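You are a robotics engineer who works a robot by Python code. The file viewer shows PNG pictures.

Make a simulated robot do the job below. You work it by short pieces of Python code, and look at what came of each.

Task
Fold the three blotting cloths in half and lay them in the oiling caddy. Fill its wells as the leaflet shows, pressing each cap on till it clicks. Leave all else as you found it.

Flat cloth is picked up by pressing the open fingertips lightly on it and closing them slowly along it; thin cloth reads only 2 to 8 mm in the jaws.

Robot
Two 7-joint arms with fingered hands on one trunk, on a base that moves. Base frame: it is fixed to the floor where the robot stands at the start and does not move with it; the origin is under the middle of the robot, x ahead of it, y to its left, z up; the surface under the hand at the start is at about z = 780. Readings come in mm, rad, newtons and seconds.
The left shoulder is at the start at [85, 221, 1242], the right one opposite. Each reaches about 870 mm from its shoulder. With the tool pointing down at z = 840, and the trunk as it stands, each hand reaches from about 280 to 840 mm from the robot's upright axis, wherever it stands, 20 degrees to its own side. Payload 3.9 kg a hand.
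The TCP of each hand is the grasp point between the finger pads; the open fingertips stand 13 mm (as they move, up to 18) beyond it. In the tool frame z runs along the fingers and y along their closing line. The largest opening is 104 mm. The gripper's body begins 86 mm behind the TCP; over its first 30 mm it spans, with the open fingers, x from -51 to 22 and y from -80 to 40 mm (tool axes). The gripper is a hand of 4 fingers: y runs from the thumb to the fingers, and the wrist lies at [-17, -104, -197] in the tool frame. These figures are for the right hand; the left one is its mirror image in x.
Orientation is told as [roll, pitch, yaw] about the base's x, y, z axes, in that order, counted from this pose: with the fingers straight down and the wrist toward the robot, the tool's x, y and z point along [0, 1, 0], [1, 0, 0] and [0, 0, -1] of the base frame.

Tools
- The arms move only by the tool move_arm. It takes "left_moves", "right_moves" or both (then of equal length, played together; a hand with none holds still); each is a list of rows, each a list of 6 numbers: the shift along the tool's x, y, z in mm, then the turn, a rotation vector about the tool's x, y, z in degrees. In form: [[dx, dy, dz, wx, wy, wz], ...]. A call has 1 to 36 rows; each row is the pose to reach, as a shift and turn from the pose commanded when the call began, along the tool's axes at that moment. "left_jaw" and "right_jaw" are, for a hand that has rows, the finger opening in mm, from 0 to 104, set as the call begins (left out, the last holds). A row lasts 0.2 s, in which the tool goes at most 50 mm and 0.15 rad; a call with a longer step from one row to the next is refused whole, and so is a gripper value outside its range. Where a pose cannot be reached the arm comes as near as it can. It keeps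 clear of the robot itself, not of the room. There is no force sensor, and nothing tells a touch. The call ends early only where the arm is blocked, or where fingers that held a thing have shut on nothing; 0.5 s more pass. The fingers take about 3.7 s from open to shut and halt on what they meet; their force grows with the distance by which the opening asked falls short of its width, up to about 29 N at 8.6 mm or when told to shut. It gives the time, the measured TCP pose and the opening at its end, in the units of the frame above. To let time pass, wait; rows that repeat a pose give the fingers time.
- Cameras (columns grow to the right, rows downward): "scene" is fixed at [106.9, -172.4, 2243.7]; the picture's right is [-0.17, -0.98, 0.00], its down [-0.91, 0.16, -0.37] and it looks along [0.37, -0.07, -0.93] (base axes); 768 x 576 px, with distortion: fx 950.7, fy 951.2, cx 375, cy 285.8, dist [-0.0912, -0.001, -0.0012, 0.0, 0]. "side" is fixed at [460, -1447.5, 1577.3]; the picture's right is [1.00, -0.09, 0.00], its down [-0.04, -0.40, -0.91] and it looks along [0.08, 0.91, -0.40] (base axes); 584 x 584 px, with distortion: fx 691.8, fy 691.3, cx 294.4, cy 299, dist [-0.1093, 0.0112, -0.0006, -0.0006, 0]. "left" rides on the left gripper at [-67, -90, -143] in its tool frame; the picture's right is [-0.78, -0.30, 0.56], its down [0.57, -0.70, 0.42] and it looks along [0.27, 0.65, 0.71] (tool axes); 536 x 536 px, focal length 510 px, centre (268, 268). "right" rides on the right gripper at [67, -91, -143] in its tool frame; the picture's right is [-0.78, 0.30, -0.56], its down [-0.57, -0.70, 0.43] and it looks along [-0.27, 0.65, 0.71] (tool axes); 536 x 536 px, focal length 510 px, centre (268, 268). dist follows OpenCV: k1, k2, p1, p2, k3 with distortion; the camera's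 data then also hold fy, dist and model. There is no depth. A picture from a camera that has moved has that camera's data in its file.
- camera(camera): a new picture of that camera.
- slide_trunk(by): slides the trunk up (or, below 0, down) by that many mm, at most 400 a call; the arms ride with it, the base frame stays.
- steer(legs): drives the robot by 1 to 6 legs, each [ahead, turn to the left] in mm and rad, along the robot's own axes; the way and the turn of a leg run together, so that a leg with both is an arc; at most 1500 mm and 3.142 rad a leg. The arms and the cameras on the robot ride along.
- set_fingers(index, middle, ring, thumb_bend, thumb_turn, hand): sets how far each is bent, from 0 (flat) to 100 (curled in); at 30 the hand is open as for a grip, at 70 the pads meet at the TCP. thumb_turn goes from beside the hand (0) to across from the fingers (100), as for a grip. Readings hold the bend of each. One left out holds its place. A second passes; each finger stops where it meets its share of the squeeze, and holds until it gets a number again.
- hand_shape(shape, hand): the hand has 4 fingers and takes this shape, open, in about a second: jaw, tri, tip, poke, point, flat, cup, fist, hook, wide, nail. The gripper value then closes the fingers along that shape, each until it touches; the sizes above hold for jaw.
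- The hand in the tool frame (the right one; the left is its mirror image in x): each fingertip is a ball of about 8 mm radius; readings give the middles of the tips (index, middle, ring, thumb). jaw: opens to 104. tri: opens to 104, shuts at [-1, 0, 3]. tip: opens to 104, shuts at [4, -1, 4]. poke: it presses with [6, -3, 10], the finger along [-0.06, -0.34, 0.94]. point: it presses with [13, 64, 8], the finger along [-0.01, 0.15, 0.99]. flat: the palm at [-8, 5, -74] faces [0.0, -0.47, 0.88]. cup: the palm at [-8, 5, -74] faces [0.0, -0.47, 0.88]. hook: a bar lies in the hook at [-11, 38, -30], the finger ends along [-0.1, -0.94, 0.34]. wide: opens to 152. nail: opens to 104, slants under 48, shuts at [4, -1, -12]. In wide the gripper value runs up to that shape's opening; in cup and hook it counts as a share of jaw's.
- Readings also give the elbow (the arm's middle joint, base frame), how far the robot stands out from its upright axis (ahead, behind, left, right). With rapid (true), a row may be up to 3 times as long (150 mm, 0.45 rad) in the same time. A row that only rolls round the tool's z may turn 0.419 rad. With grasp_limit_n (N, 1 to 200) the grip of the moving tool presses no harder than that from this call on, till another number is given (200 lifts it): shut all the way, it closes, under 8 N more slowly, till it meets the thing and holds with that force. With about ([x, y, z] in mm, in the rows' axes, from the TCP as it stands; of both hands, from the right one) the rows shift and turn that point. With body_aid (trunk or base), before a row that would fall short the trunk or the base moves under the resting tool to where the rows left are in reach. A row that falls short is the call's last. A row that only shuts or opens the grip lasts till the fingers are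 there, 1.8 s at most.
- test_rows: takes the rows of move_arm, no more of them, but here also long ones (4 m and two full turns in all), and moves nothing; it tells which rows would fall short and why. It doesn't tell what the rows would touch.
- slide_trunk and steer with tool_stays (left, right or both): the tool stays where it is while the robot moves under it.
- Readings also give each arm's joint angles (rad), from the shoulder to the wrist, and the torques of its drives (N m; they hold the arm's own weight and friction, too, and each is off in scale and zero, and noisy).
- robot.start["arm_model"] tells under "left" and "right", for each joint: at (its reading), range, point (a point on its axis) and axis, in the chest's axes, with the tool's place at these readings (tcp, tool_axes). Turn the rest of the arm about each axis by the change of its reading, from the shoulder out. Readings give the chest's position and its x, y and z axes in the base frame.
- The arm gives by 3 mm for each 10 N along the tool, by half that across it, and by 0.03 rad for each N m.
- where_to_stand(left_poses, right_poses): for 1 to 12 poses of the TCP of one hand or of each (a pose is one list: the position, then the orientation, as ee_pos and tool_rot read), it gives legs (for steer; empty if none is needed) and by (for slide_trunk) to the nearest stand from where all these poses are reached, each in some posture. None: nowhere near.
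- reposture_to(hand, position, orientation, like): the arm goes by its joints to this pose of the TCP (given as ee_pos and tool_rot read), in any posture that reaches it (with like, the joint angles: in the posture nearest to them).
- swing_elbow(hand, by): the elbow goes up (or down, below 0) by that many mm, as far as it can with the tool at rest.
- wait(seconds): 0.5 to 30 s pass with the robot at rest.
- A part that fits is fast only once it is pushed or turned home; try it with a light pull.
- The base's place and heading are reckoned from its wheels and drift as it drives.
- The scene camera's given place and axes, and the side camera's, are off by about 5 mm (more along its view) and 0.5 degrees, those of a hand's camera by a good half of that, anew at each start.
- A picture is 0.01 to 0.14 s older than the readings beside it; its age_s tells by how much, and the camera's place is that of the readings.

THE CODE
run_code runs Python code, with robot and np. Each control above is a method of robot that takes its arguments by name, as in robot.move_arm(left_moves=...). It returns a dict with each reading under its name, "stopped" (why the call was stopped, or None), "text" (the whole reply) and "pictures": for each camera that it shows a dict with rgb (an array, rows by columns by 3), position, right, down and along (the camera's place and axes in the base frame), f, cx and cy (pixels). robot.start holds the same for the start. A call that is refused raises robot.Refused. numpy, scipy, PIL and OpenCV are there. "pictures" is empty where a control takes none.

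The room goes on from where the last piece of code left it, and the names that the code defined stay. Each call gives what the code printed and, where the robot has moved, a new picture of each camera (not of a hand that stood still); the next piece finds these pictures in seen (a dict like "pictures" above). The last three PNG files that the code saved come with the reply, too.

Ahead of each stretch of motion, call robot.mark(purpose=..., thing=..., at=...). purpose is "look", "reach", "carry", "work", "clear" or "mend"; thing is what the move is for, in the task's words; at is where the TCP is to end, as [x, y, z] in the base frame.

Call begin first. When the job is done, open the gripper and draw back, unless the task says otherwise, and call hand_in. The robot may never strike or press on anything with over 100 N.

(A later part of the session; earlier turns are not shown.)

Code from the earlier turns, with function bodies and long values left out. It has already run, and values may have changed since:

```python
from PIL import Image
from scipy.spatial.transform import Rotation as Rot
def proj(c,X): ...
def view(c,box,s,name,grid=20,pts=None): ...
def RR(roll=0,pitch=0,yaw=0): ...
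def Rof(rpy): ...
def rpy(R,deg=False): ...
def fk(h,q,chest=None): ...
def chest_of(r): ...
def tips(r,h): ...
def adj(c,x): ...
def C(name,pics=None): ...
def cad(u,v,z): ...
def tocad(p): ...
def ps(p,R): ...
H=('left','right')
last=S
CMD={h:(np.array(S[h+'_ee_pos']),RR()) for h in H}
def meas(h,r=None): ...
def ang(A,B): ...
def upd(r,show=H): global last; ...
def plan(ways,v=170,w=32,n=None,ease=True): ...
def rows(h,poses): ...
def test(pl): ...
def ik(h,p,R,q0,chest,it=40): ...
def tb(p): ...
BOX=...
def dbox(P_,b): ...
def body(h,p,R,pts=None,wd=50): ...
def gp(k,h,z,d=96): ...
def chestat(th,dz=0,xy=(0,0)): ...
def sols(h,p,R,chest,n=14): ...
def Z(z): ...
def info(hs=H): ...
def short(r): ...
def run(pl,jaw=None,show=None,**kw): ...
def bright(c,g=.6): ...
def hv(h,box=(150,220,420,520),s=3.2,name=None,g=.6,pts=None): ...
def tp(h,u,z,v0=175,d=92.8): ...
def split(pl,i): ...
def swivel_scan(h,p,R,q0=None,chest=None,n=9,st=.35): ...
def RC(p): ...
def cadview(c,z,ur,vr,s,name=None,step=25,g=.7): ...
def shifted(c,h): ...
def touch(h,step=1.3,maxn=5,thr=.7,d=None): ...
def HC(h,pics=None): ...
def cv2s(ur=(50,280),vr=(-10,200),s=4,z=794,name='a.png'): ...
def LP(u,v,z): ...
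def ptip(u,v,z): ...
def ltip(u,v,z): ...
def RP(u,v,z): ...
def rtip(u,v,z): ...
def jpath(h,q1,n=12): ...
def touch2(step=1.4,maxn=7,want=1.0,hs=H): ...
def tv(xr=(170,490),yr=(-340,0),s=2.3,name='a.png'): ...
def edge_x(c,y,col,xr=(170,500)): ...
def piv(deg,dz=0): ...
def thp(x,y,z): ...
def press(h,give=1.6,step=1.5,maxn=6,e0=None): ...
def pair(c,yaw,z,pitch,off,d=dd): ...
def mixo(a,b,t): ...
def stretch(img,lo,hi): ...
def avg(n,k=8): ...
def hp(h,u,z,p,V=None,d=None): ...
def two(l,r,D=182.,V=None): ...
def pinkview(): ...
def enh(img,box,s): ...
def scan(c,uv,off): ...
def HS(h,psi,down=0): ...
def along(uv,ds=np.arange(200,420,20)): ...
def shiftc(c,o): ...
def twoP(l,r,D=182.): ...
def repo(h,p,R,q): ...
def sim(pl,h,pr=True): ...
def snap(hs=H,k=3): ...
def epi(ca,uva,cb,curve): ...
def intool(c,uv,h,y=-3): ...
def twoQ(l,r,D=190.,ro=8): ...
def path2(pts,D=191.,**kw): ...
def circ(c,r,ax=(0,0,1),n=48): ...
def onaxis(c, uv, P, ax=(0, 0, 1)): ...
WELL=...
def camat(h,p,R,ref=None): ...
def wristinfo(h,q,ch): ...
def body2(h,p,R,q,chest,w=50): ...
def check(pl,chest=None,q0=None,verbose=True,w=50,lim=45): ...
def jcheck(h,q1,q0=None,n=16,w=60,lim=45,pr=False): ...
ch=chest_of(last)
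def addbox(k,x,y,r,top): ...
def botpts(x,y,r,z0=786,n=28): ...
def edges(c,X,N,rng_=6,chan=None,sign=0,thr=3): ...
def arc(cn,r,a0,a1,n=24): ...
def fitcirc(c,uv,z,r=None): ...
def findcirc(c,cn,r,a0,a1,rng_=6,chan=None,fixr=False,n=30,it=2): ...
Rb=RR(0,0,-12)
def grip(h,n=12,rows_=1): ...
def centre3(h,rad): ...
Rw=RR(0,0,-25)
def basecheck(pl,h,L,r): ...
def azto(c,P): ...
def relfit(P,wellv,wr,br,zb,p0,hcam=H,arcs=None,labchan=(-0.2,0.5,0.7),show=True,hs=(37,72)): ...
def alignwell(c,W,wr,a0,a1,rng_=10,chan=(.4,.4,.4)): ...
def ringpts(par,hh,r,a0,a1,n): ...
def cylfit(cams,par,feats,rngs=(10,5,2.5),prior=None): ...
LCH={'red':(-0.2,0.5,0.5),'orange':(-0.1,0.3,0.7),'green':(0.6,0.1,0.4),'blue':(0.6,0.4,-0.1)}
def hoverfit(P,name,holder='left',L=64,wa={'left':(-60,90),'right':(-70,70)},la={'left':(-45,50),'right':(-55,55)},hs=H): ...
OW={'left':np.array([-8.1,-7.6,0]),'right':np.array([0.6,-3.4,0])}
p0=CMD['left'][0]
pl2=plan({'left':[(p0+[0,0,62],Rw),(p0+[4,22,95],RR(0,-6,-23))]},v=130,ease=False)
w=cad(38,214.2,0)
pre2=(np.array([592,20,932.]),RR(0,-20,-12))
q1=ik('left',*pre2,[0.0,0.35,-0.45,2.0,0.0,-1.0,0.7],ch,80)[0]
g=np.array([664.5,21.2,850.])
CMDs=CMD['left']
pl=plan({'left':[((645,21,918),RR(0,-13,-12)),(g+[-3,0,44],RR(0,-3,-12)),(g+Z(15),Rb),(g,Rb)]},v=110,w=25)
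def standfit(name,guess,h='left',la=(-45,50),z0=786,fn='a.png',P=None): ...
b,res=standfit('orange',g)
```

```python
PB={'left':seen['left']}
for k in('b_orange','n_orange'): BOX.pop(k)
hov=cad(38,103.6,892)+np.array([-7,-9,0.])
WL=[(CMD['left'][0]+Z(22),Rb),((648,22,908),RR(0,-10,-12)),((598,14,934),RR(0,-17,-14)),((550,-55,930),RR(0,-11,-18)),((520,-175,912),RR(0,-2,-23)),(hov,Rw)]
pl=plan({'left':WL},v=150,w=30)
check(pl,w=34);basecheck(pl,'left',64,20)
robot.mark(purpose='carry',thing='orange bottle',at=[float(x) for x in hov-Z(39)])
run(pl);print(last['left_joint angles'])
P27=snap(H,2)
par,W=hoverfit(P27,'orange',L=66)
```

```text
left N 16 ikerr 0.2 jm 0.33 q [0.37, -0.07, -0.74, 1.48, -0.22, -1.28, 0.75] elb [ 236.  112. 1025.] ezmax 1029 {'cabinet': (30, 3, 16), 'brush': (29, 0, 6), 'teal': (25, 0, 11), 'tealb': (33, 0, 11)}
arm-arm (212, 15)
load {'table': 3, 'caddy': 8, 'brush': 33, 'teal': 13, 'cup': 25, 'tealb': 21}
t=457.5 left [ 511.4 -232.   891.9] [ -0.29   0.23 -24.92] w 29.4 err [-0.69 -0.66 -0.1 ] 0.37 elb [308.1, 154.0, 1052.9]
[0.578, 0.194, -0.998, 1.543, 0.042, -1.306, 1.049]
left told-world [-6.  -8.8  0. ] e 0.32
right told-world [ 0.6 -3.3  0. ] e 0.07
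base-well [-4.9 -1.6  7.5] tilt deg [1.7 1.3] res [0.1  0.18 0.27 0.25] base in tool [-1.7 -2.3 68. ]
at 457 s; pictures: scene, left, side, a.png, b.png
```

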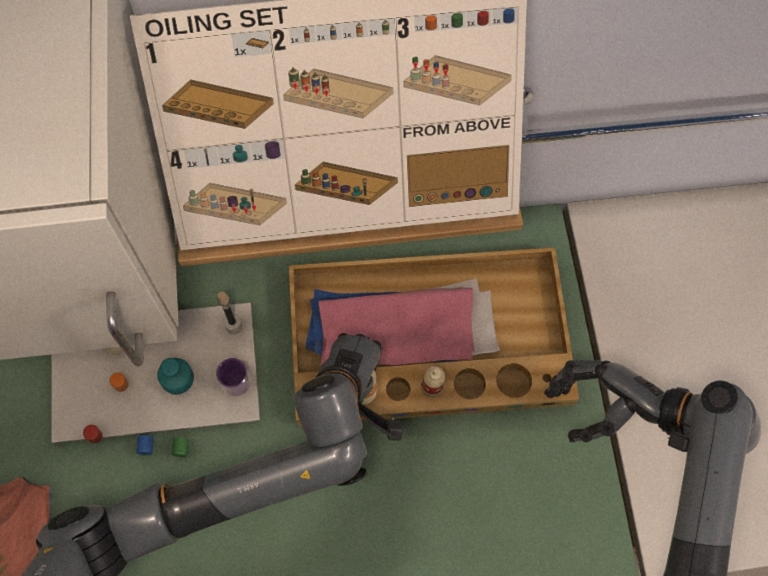

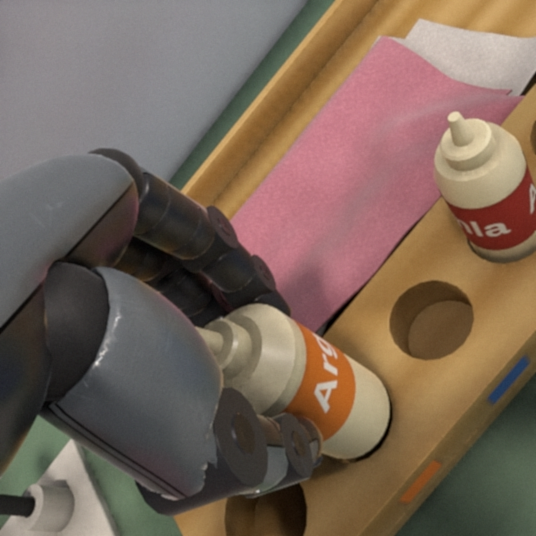

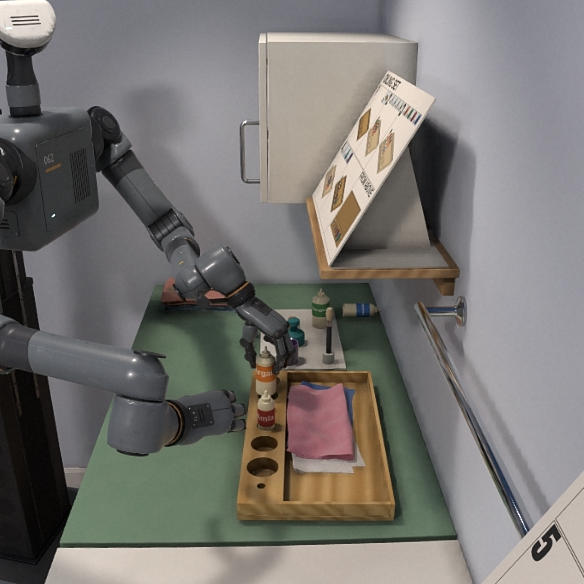

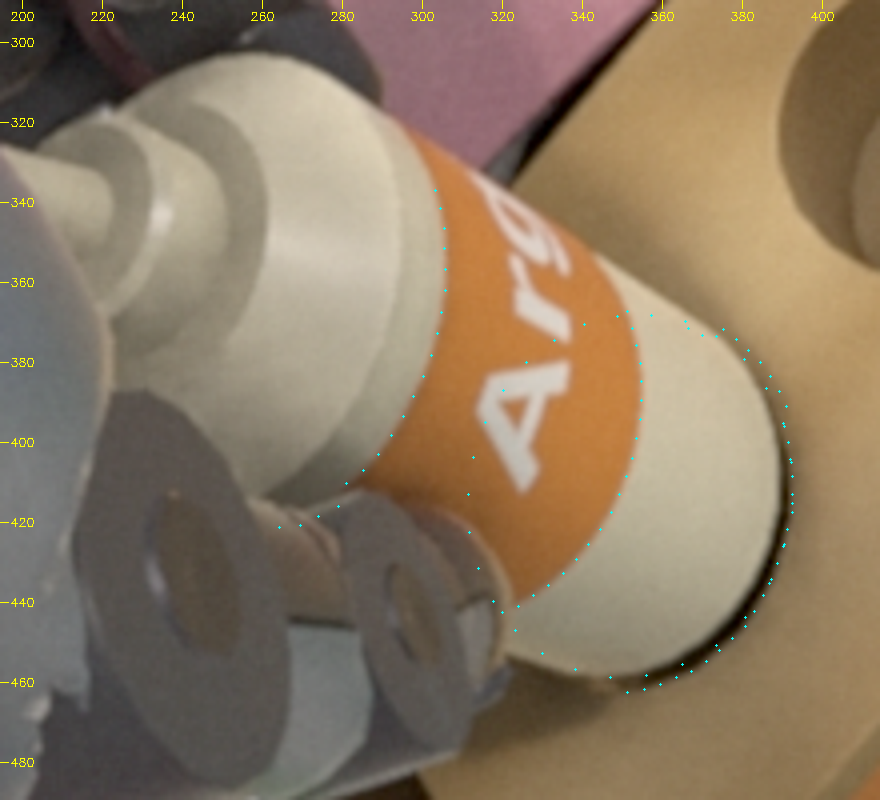

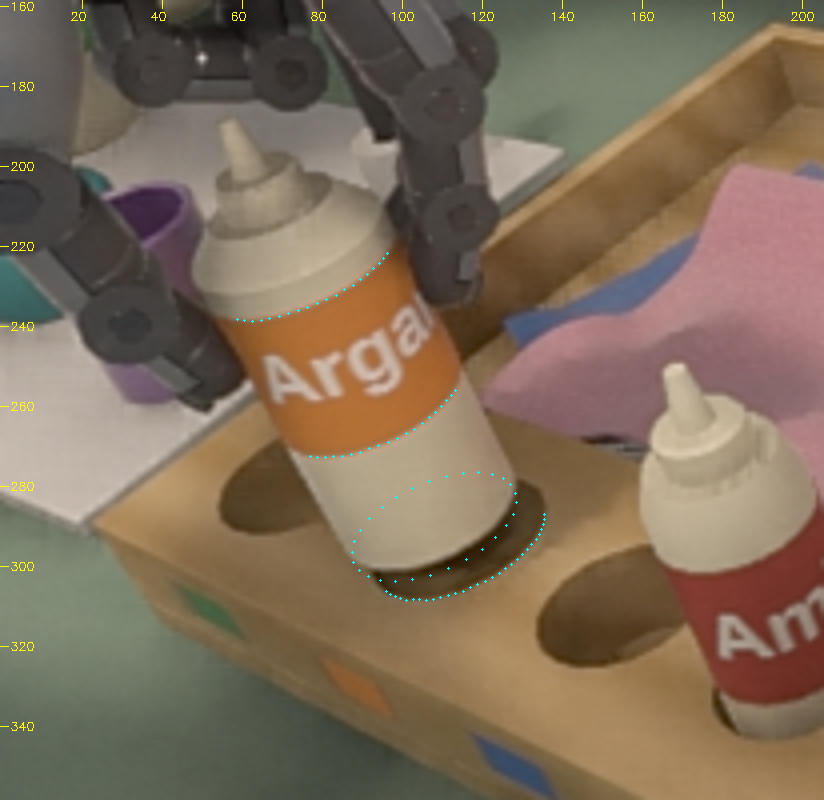

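```python
def insert(h,par,W,zfloor,v=32):
    p,R=CMD[h];b=par[:3]+OW[h]+(p-meas(h)[0])
    ax=np.array([par[3],par[4],1.]);ax/=np.linalg.norm(ax);Q=Rot.from_rotvec(np.cross(ax,[0,0,1.])).as_matrix()
    p1=b+Q@(p-b);R1=Q@R;d=W-par[:3];d[2]=0;p1=p1+d
    g=np.r_[p1[:2],zfloor]
    robot.mark(purpose='carry',thing=THING,at=[float(x) for x in g])
    pl=plan({h:[(p1-Z(4),R1),(p1-Z(13),R1),(g,R1)]},v=v,w=8)
    run(pl);info([h]);return (meas(h)[0]-CMD[h][0])[2]
THING='orange bottle'
e=insert('left',par,W,851.3);print('give',e)
P28=snap(H,1)
view(bright(P28['left'],.7),(200,260,536,536),3,'a.png',20)
view(bright(P28['right'],.7),(30,180,250,400),4,'b.png',20)
```

```text
t=459.8 left [ 515.  -232.   854.5] [  1.78  -0.97 -25.04] w 30.1 err [ 0.02 -0.72  3.2 ] 0.1 elb [314.2, 153.0, 1056.9]
left [[-9.8, 23.4, 3.6], [11.3, 21.8, 4.1], [30.1, -4.4, -65.4], [0.6, -25.8, 2.6]] [58.0, 59.0, 100.0, 58.0, 100.0] tq [11.32, -3.84, 3.18, 5.46, -0.56, 0.14, -0.1]
give 3.2000000000000455
at 460 s; pictures: scene, left, side, a.png, b.png
```

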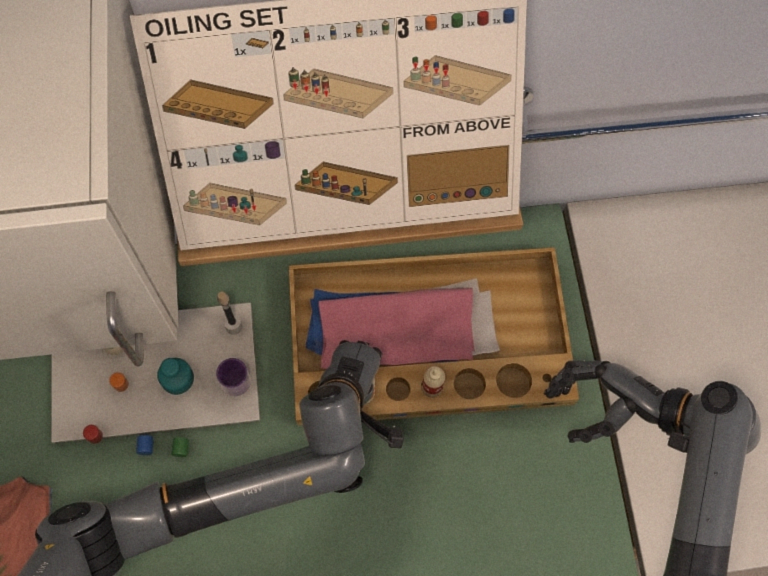

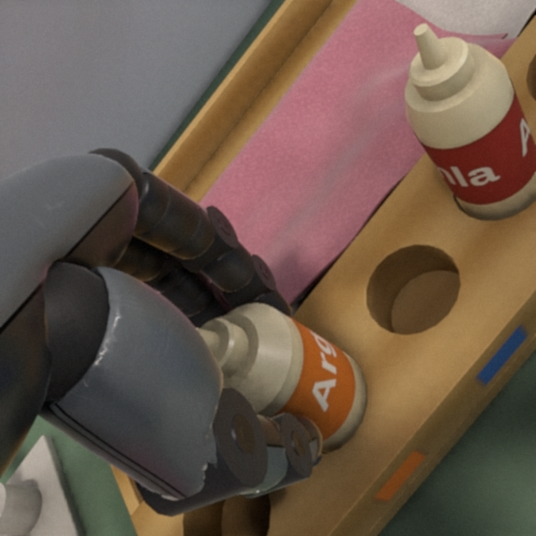

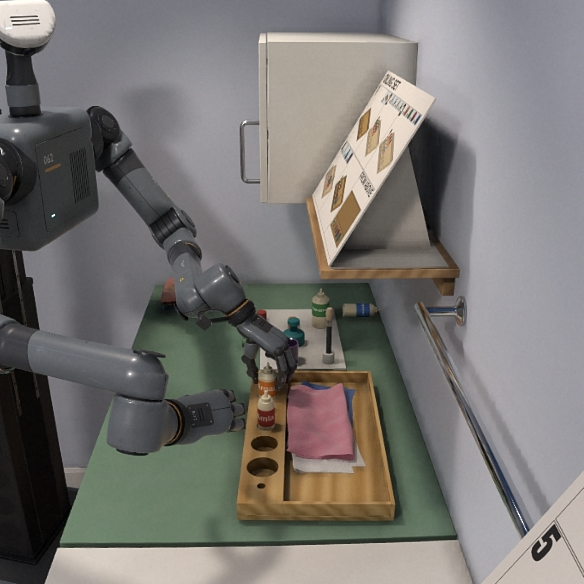

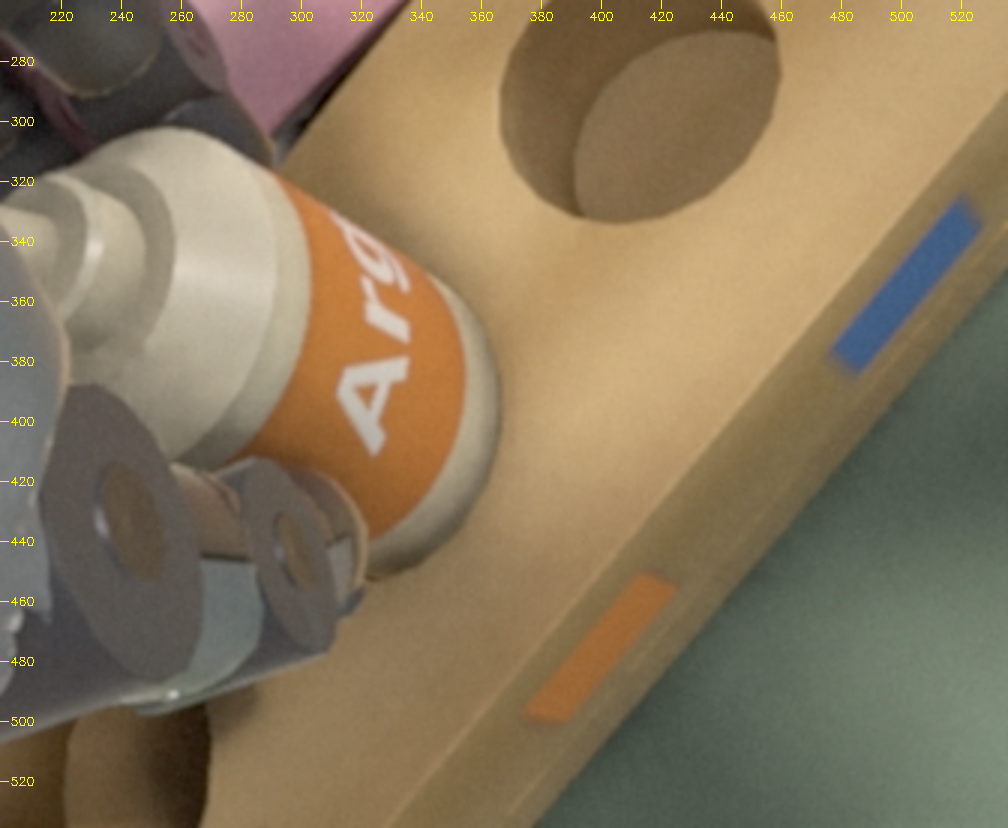

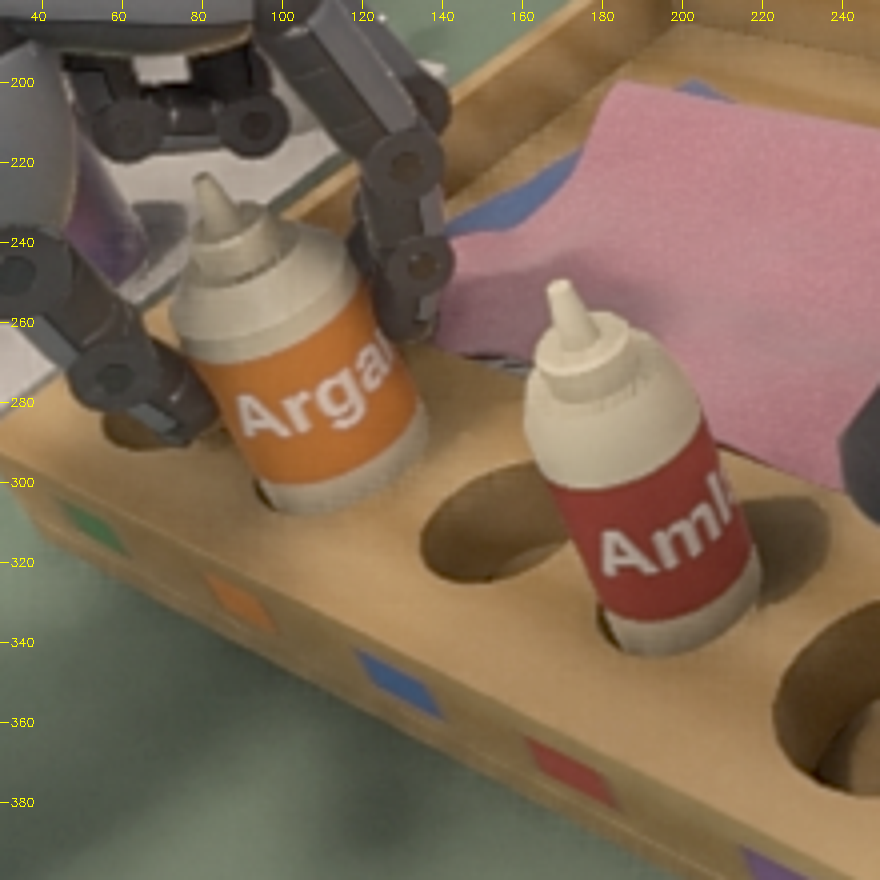

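```python
def release_up(h,jaw,ways,v=130,w=30,chk=True):
    p0,R0_=CMD[h];a={h:[(p0+Z(dz),R0_) for dz in(2,3,3.5,6,14)]}
    CMD[h]=a[h][-1];b=plan({h:ways},v=v,w=w,ease=False);CMD[h]=(p0,R0_)
    pl={h:a[h]+b[h]}
    if chk: check(pl,w=jaw)
    return run(pl,jaw=jaw)
robot.mark(purpose='clear',thing='orange bottle',at=[520,-205,945])
p0=CMD['left'][0]
release_up('left',62,[(p0+[0,0,62],Rw),(p0+[4,25,94],RR(0,-7,-22))])
w=cad(38,103.6,0);addbox('w_or',w[0],w[1],18,880);addbox('wn_or',w[0],w[1],5,897)
pre2=(np.array([625,135,925.]),RR(0,-18,-10))
q1=ik('left',*pre2,[-0.05,0.4,-0.25,1.95,0.0,-1.0,0.55],ch,80)[0]
jcheck('left',q1,w=62)
```

```text
left N 9 ikerr 0.1 jm 0.61 q [0.58, 0.32, -1.02, 1.75, -0.03, -1.38, 1.14] elb [ 320.  187. 1060.] ezmax 1065 {'caddy': (24, 0, 9)}
arm-arm (201, 0)
t=462.0 left [ 518.9 -206.1  945.5] [ -0.11  -7.05 -22.17] w 62.3 err [-0.08  0.18  0.2 ] 0.22 elb [320.9, 187.9, 1059.1]
left q1 [-0.14, 0.44, -0.18, 1.99, -0.03, -0.88, 0.54] elb [ 154.  311. 1020.] arm-arm 253 {'cabinet': (25, 7, 16), 'brush': (7, 10, 9), 'n_green': (30, 15, 10)}
[[519.0, -206.0, 946.0], [546.0, -167.0, 942.0], [575.0, -113.0, 936.0], [600.0, -42.0, 929.0], [618.0, 42.0, 924.0], [625.0, 136.0, 925.0]]
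at 462 s; pictures: scene, left, side
```

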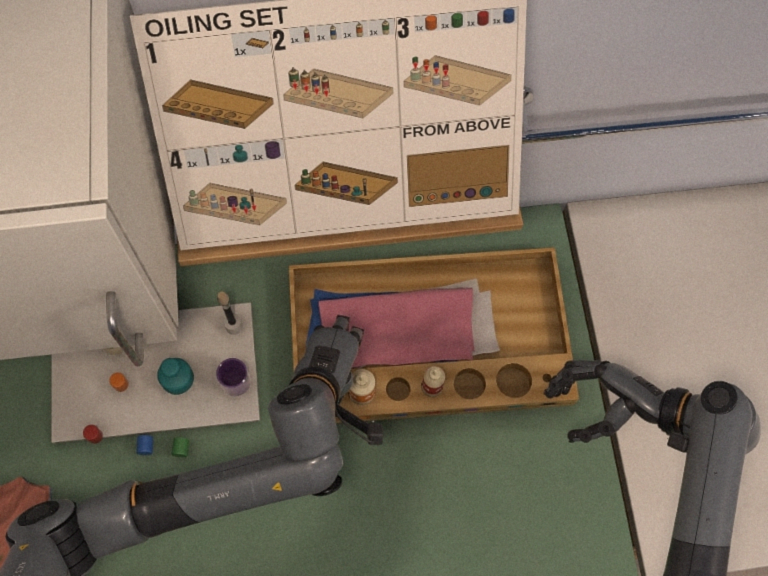

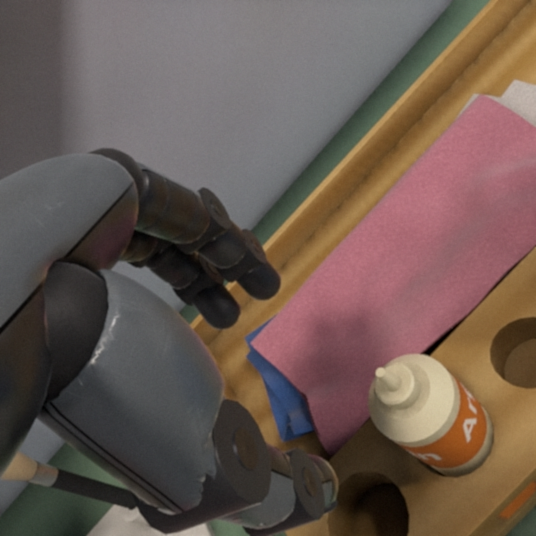

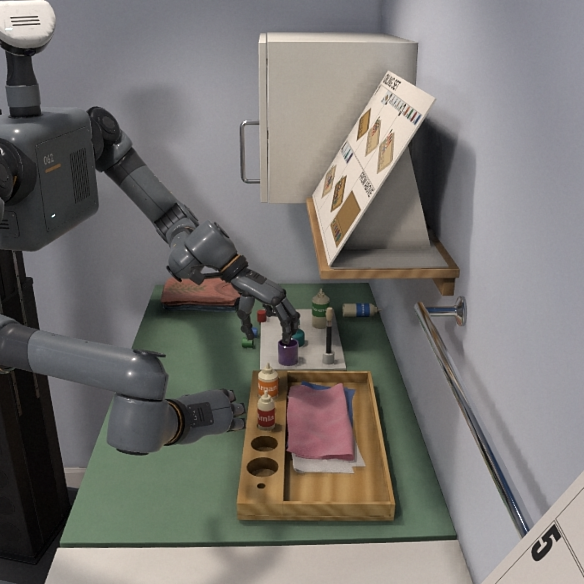

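```python
pre2=(np.array([590,130,930.]),RR(0,-20,-10))
q1=ik('left',*pre2,[-0.2,0.4,-0.25,2.1,0.0,-1.0,0.55],ch,80)[0]
jcheck('left',q1,w=62)
g=np.array([670,146,850.])
robot.mark(purpose='reach',thing='green bottle',at=[float(x) for x in g])
repo('left',*pre2,q1)
P29=snap(['left'],2);c=HC('left',P29)
Image.fromarray(bright(c,.7)).resize((1072,1072)).save('b.png')
b,res=standfit('green',g,P=P29,la=(-50,50))
```

```text
left q1 [-0.25, 0.4, -0.2, 2.1, -0.13, -0.85, 0.56] elb [ 115.  310. 1019.] arm-arm 253 {'cabinet': (40, 7, 16), 'brush': (29, 10, 10)}
[[519.0, -206.0, 946.0], [536.0, -171.0, 942.0], [558.0, -118.0, 937.0], [578.0, -48.0, 931.0], [590.0, 37.0, 927.0], [590.0, 131.0, 930.0]]
t=464.1 left [590.3 129.8 929.9] [  0.06 -20.23  -9.97] w 62.6 err [ 0.3 -0.2 -0.1] 0.24 elb [114.1, 305.0, 1018.0]
[-0.255, 0.384, -0.201, 2.094, -0.133, -0.846, 0.546]
green [671.5 148.7 786. ] [0.16 0.2 ] in tool [ 32.5  22.2 161.6]
at 464 s; pictures: scene, left, side, b.png, a.png
```

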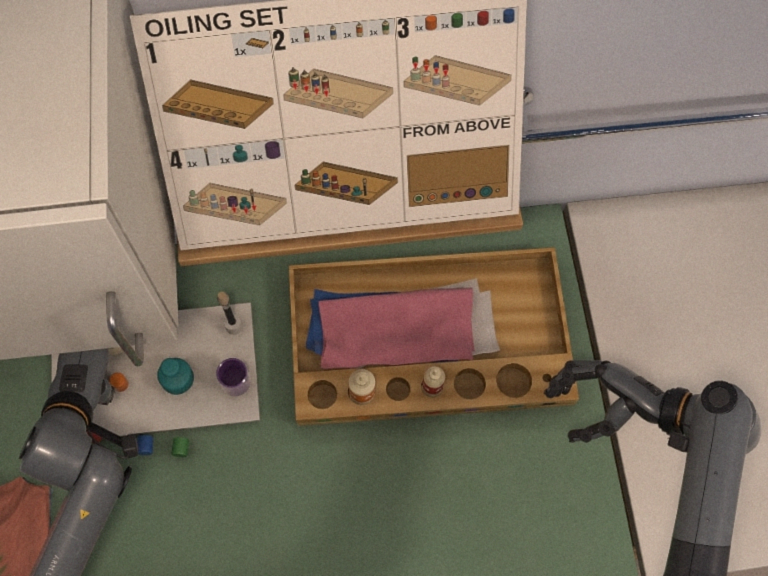

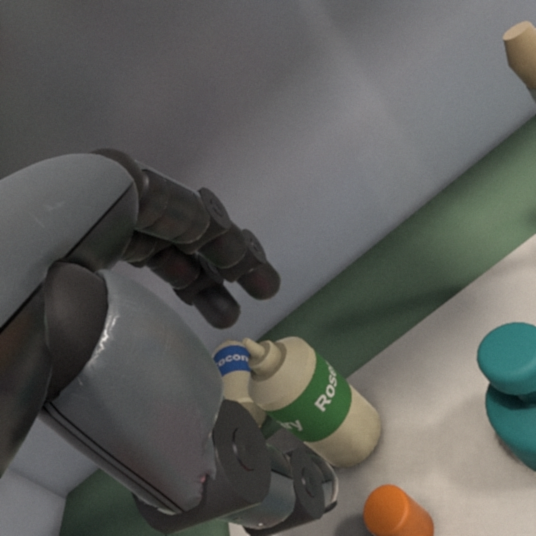

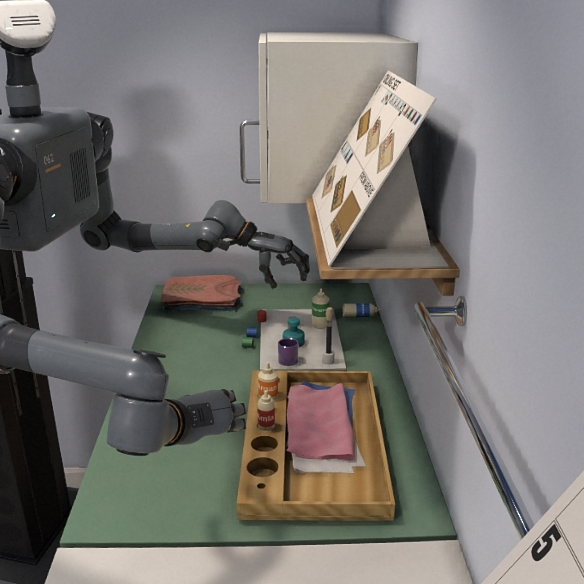

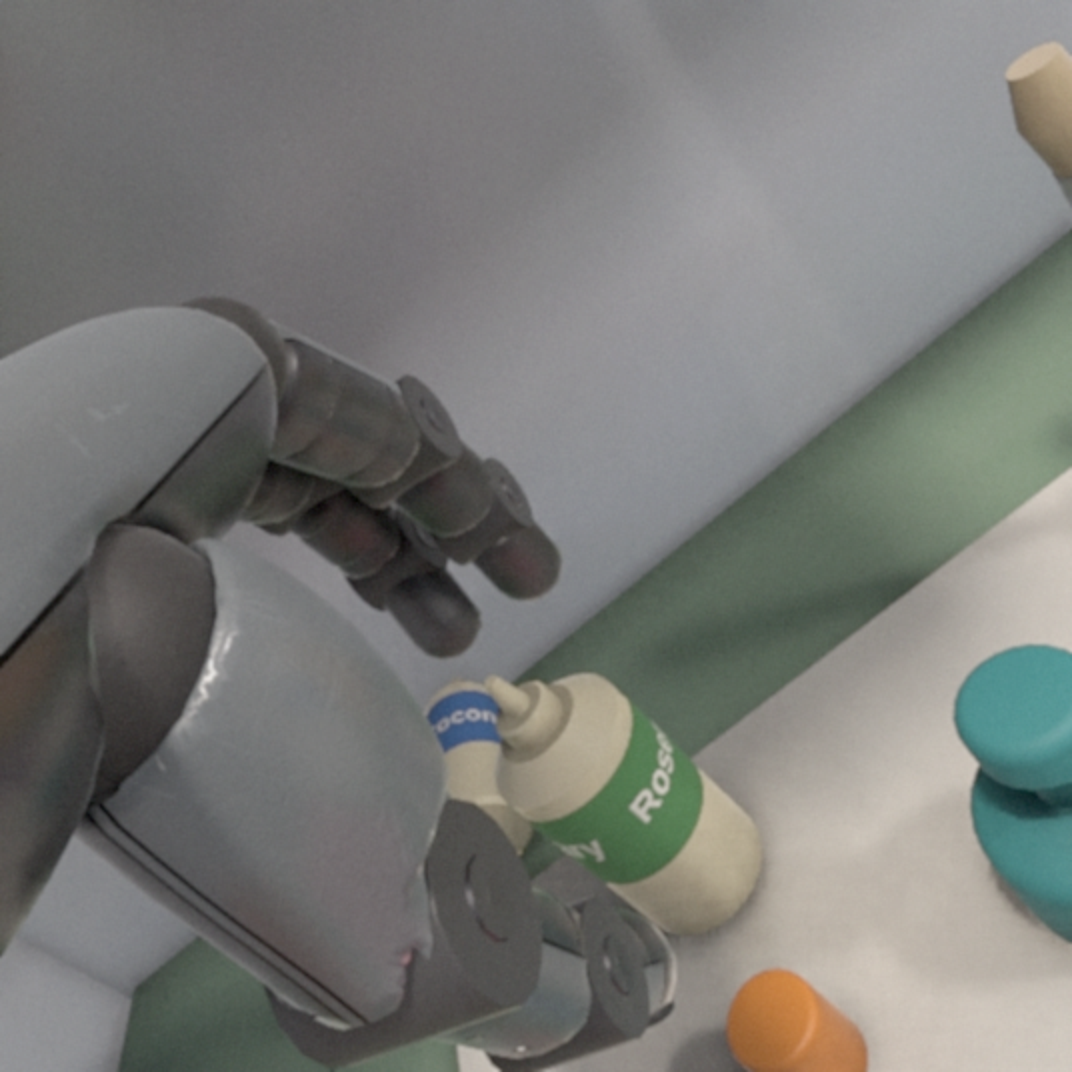

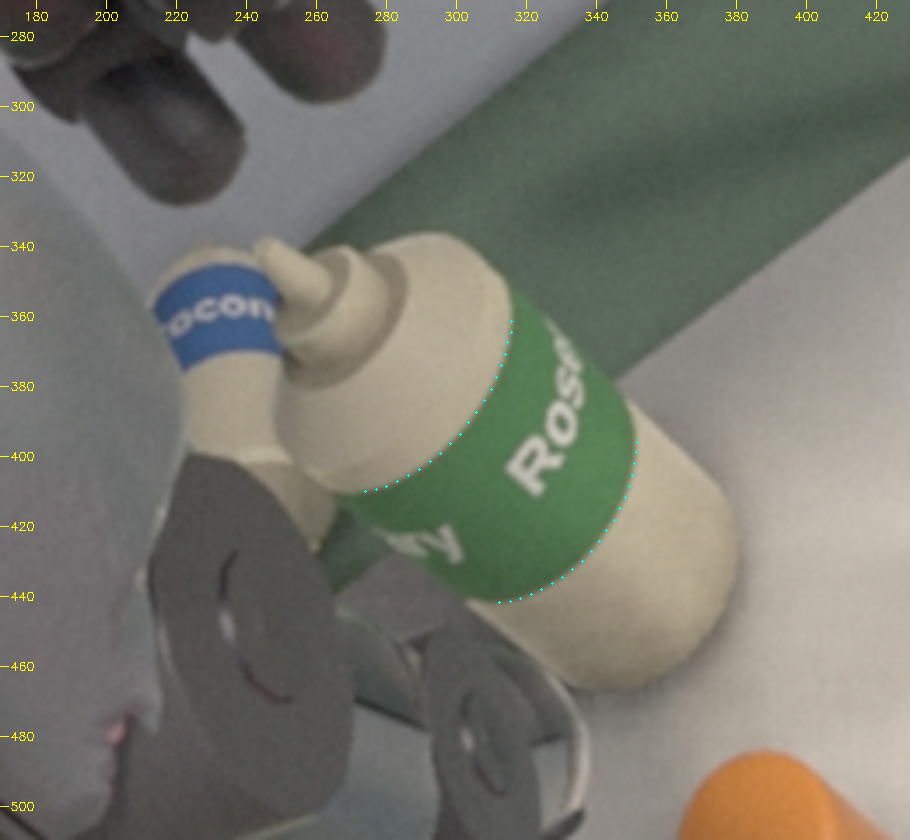

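```python
g=np.array([671,148,850.]);Rb=RR(0,0,-10)
pl=plan({'left':[((650,146,918),RR(0,-13,-10)),(g+[-3,0,44],RR(0,-3,-10)),(g+Z(15),Rb),(g,Rb)]},v=110,w=25)
check(pl,w=62)
run(pl,jaw=62)
b,res=standfit('green',g)
if np.linalg.norm((b-meas('left')[0])[:2])<3.5 and res.max()<1:
    grip('left',12);print(centre3('left',22))
```

```text
left N 9 ikerr 0.2 jm 0.44 q [0.15, 0.49, -0.22, 1.6, 0.26, -1.04, 0.43] elb [ 241.  295. 1035.] ezmax 1037 {'cabinet': (29, 4, 16), 'b_green': (0, 8, 15), 'n_green': (10, 7, 15)}
arm-arm (329, 0)
t=466.4 left [671.3 147.7 849.6] [  0.11   0.   -10.14] w 62.6 err [ 0.3 -0.3 -0.4] 0.18 elb [240.8, 293.0, 1035.0]
green [671.6 148.3 786. ] [0.21 0.18] in tool [ 0.6  0.2 63.6]
t=468.5 left [671.2 147.7 849.9] [  0.11  -0.11 -10.14] w 37.5 err [ 0.2 -0.3 -0.1] 0.21 elb [240.1, 293.1, 1034.9]
left [[-8.3, 25.6, 4.1], [10.8, 25.3, 4.0], [30.0, -7.2, -58.6], [0.1, -28.2, 2.1]] [56.0, 57.0, 99.0, 55.0, 100.0] tq [11.49, 4.71, 4.08, 7.97, -1.08, 0.78, -0.03]
[ 0.8 -0.5 27.7]
at 468 s; pictures: scene, left, side, a.png
```

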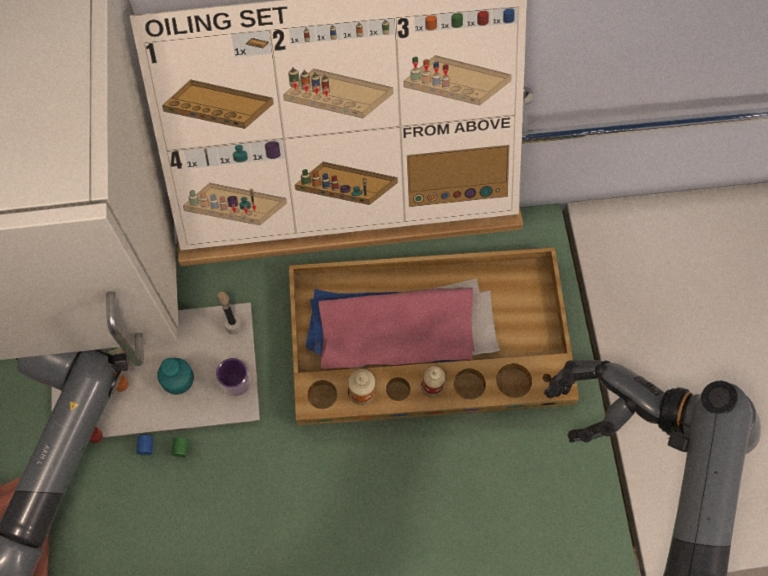

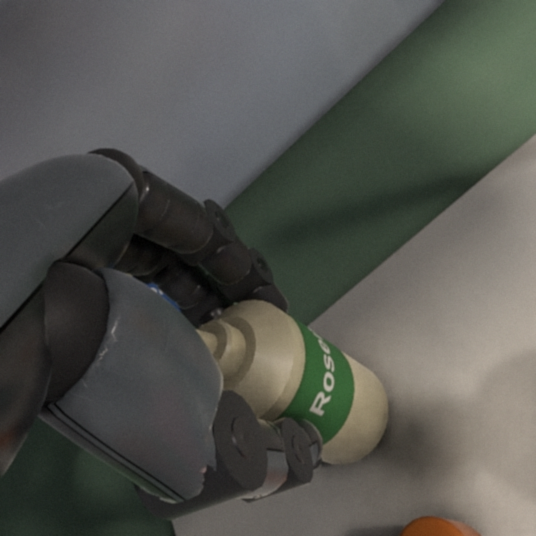

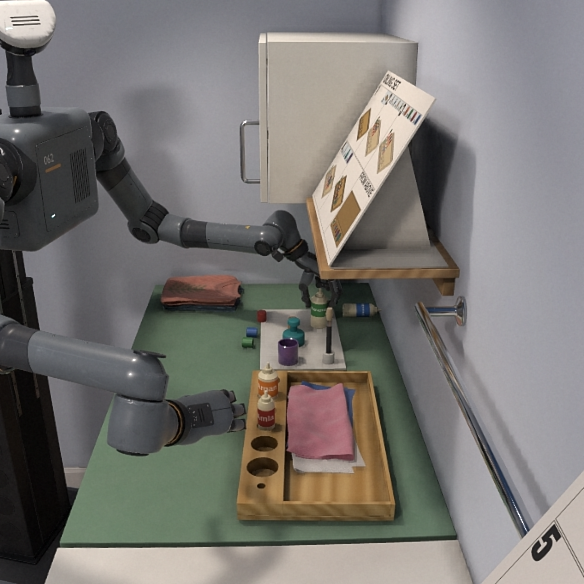

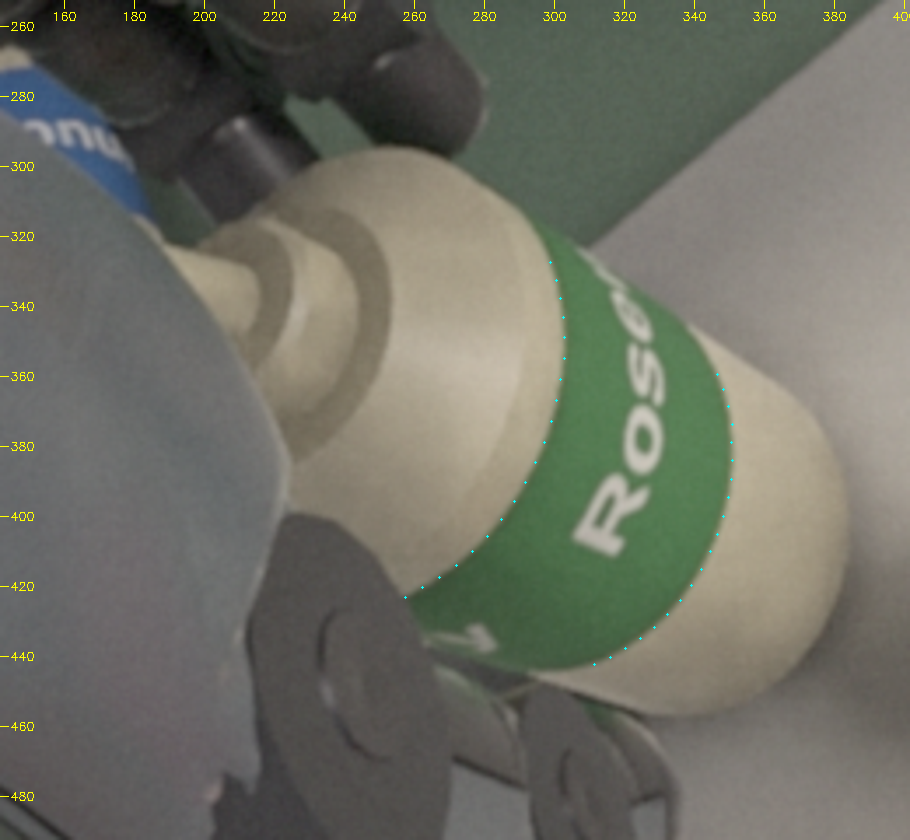

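```python
for k in('b_green','n_green'): BOX.pop(k)
addbox('ocap',603,155,12,814);addbox('rcap',524,201,12,814)
Rw=RR(0,0,-20)
hov=cad(38,43,894)+np.array([-4,-9,0.])
WL=[(CMD['left'][0]+Z(22),Rb),((655,138,908),RR(0,-9,-11)),((605,95,938),RR(0,-18,-13)),((555,-20,932),RR(0,-12,-16)),((528,-125,912),RR(0,-2,-19)),(hov,Rw)]
pl=plan({'left':WL},v=150,w=30)
check(pl,w=38);basecheck(pl,'left',64,22)
THING='green bottle';robot.mark(purpose='carry',thing=THING,at=[float(x) for x in hov-Z(41)])
run(pl);print(last['left_joint angles'])
P30=snap(H,2)
view(bright(P30['left'],.7),(200,260,536,536),3,'c.png',20)
view(bright(P30['right'],.7),(0,130,220,350),4,'d.png',20)
```

```text
left N 17 ikerr 0.3 jm 0.38 q [0.24, -0.02, -0.66, 1.63, -0.28, -1.32, 0.7] elb [ 212.  139. 1011.] ezmax 1037 {'cabinet': (27, 3, 16), 'w_or': (17, 16, 9), 'wn_or': (31, 16, 9)}
arm-arm (260, 16)
load {'table': 3, 'caddy': 10, 'teal': 16, 'cup': 20, 'tealb': 34, 'w_or': 18, 'wn_or': 31, 'ocap': 29}
t=472.3 left [ 521.1 -171.4  893.7] [  0.17  -0.17 -19.88] w 37.2 err [ 0.35 -0.4  -0.3 ] 0.27 elb [266.9, 182.1, 1027.1]
[0.384, 0.206, -0.845, 1.676, -0.094, -1.354, 0.939]
at 472 s; pictures: scene, left, side, c.png, d.png
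```

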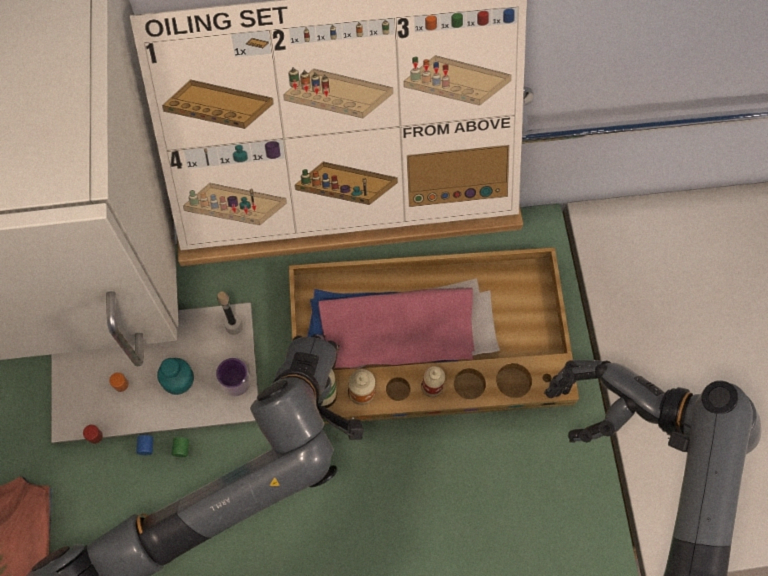

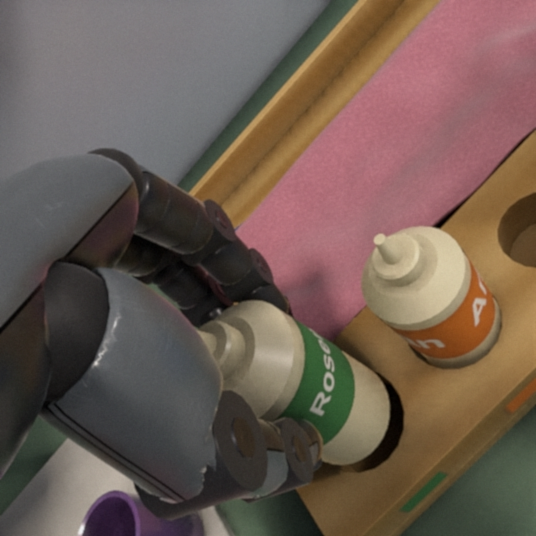

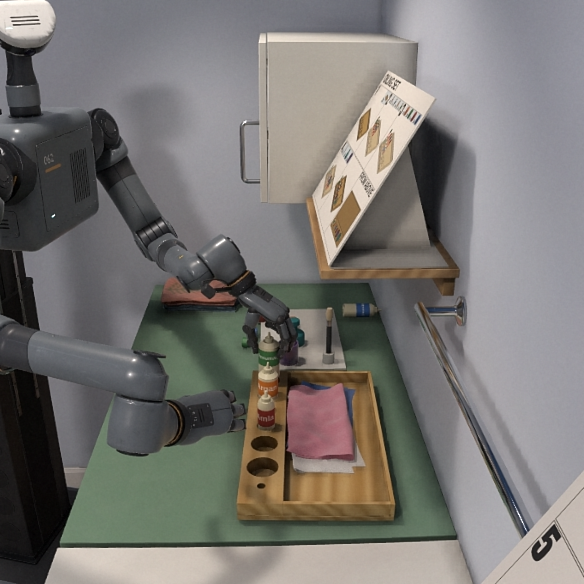

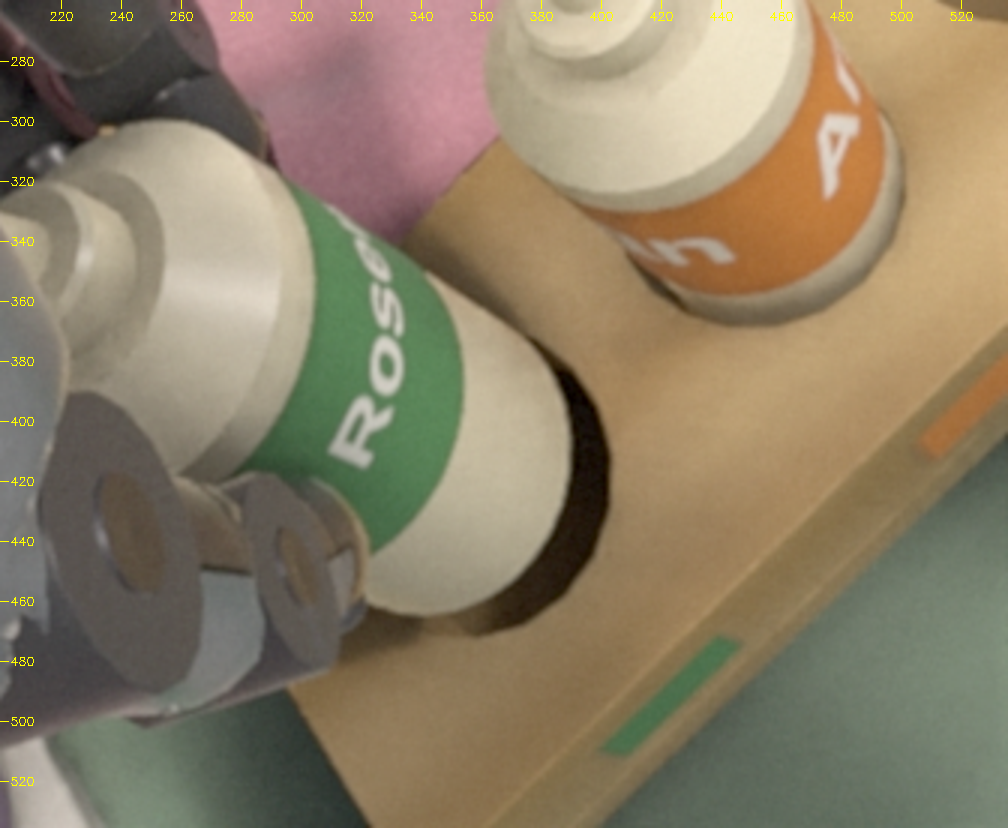

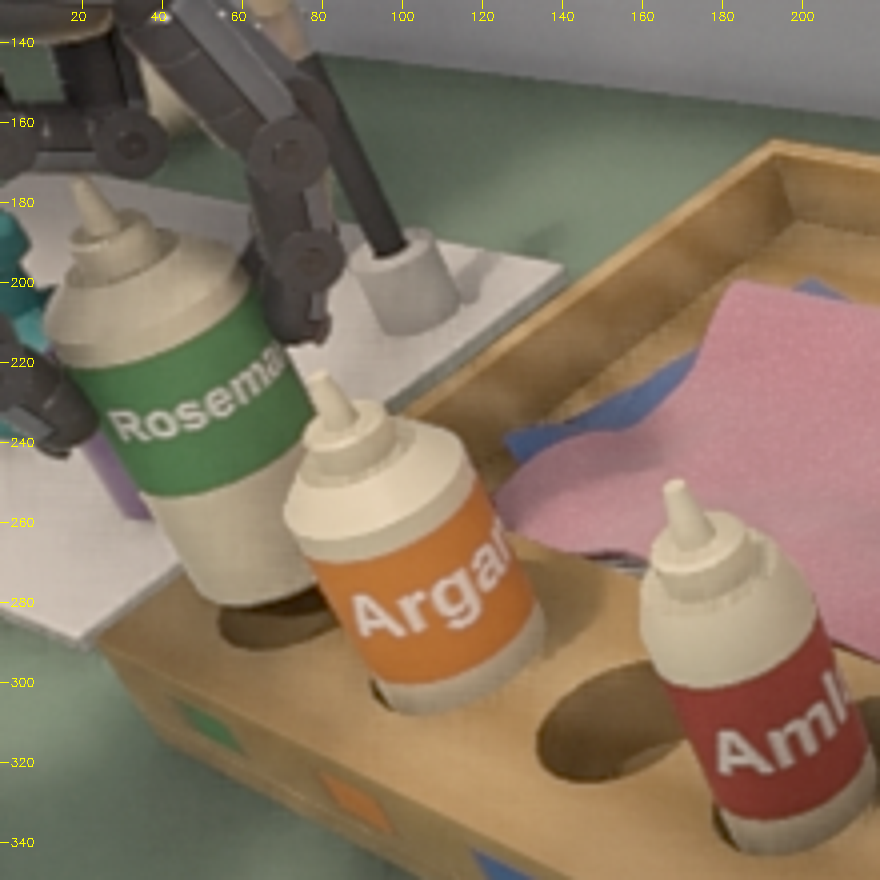

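```python
OW['left']=np.array([-5,-9,0.])
par,W=hoverfit(P30,'green',L=67,wa={'left':(-45,50),'right':(-85,5)},la={'left':(-35,50),'right':(-55,40)})
```

```text
left told-world [-3.9 -7.8  0. ] e 0.09
right told-world [ 0.7 -2.8  0. ] e 0.02
base-well [-1.  -0.8  9.3] tilt deg [1.6 1.2] res [0.08 0.18 0.29 0.23] base in tool [ 0.2 -1.7 67.9]
at 472 s; pictures: a.png, b.png
```

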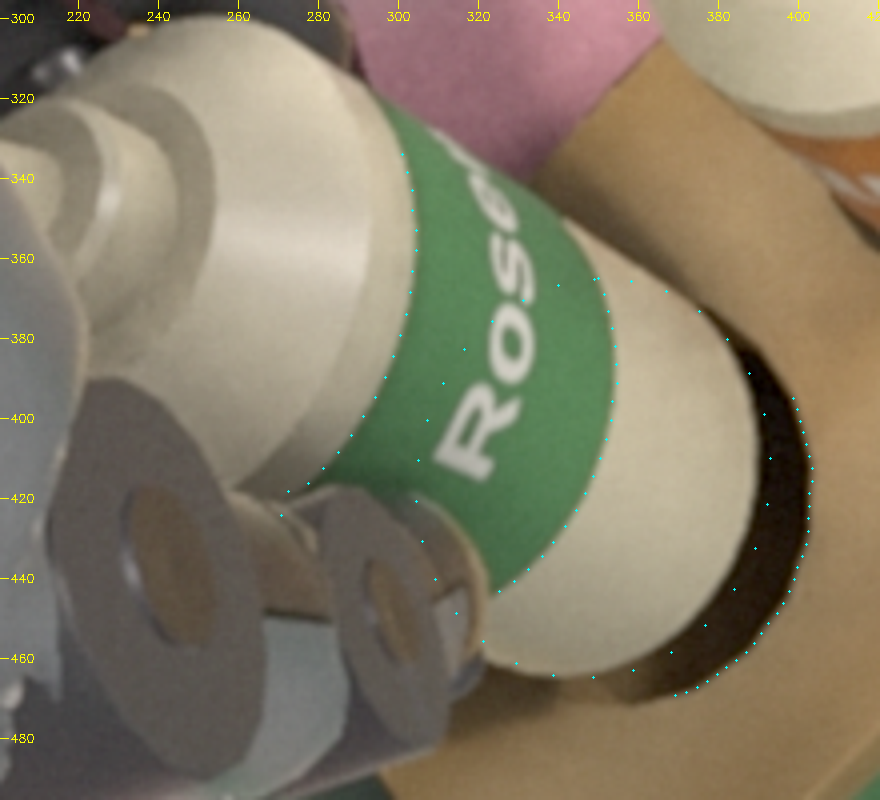

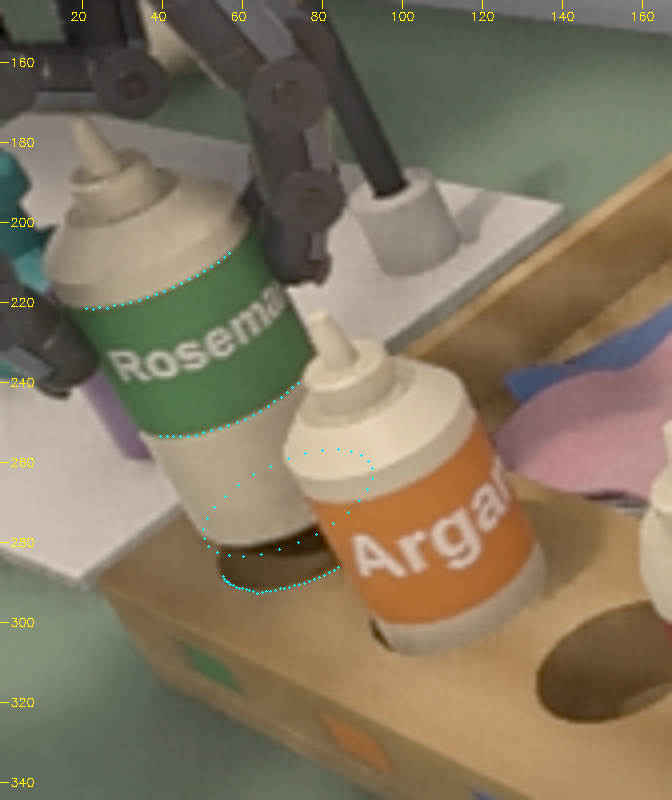

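```python
e=insert('left',par,W,852.0);print('give',e)
P31=snap(H,1)
view(bright(P31['right'],.7),(0,160,220,380),4,'b.png',20)
```

```text
t=474.7 left [ 519.8 -172.4  855.3] [  1.49  -1.49 -20.  ] w 36.9 err [-0.03 -0.74  3.3 ] 0.44 elb [259.9, 181.1, 1022.9]
left [[-8.3, 25.6, 4.1], [10.8, 25.3, 4.0], [30.0, -5.2, -64.2], [-0.3, -28.4, 3.3]] [57.0, 57.0, 100.0, 55.0, 100.0] tq [8.96, -4.32, 2.44, 5.91, -0.42, 0.24, -0.07]
give 3.2999999999999545
at 475 s; pictures: scene, left, side, b.png
```

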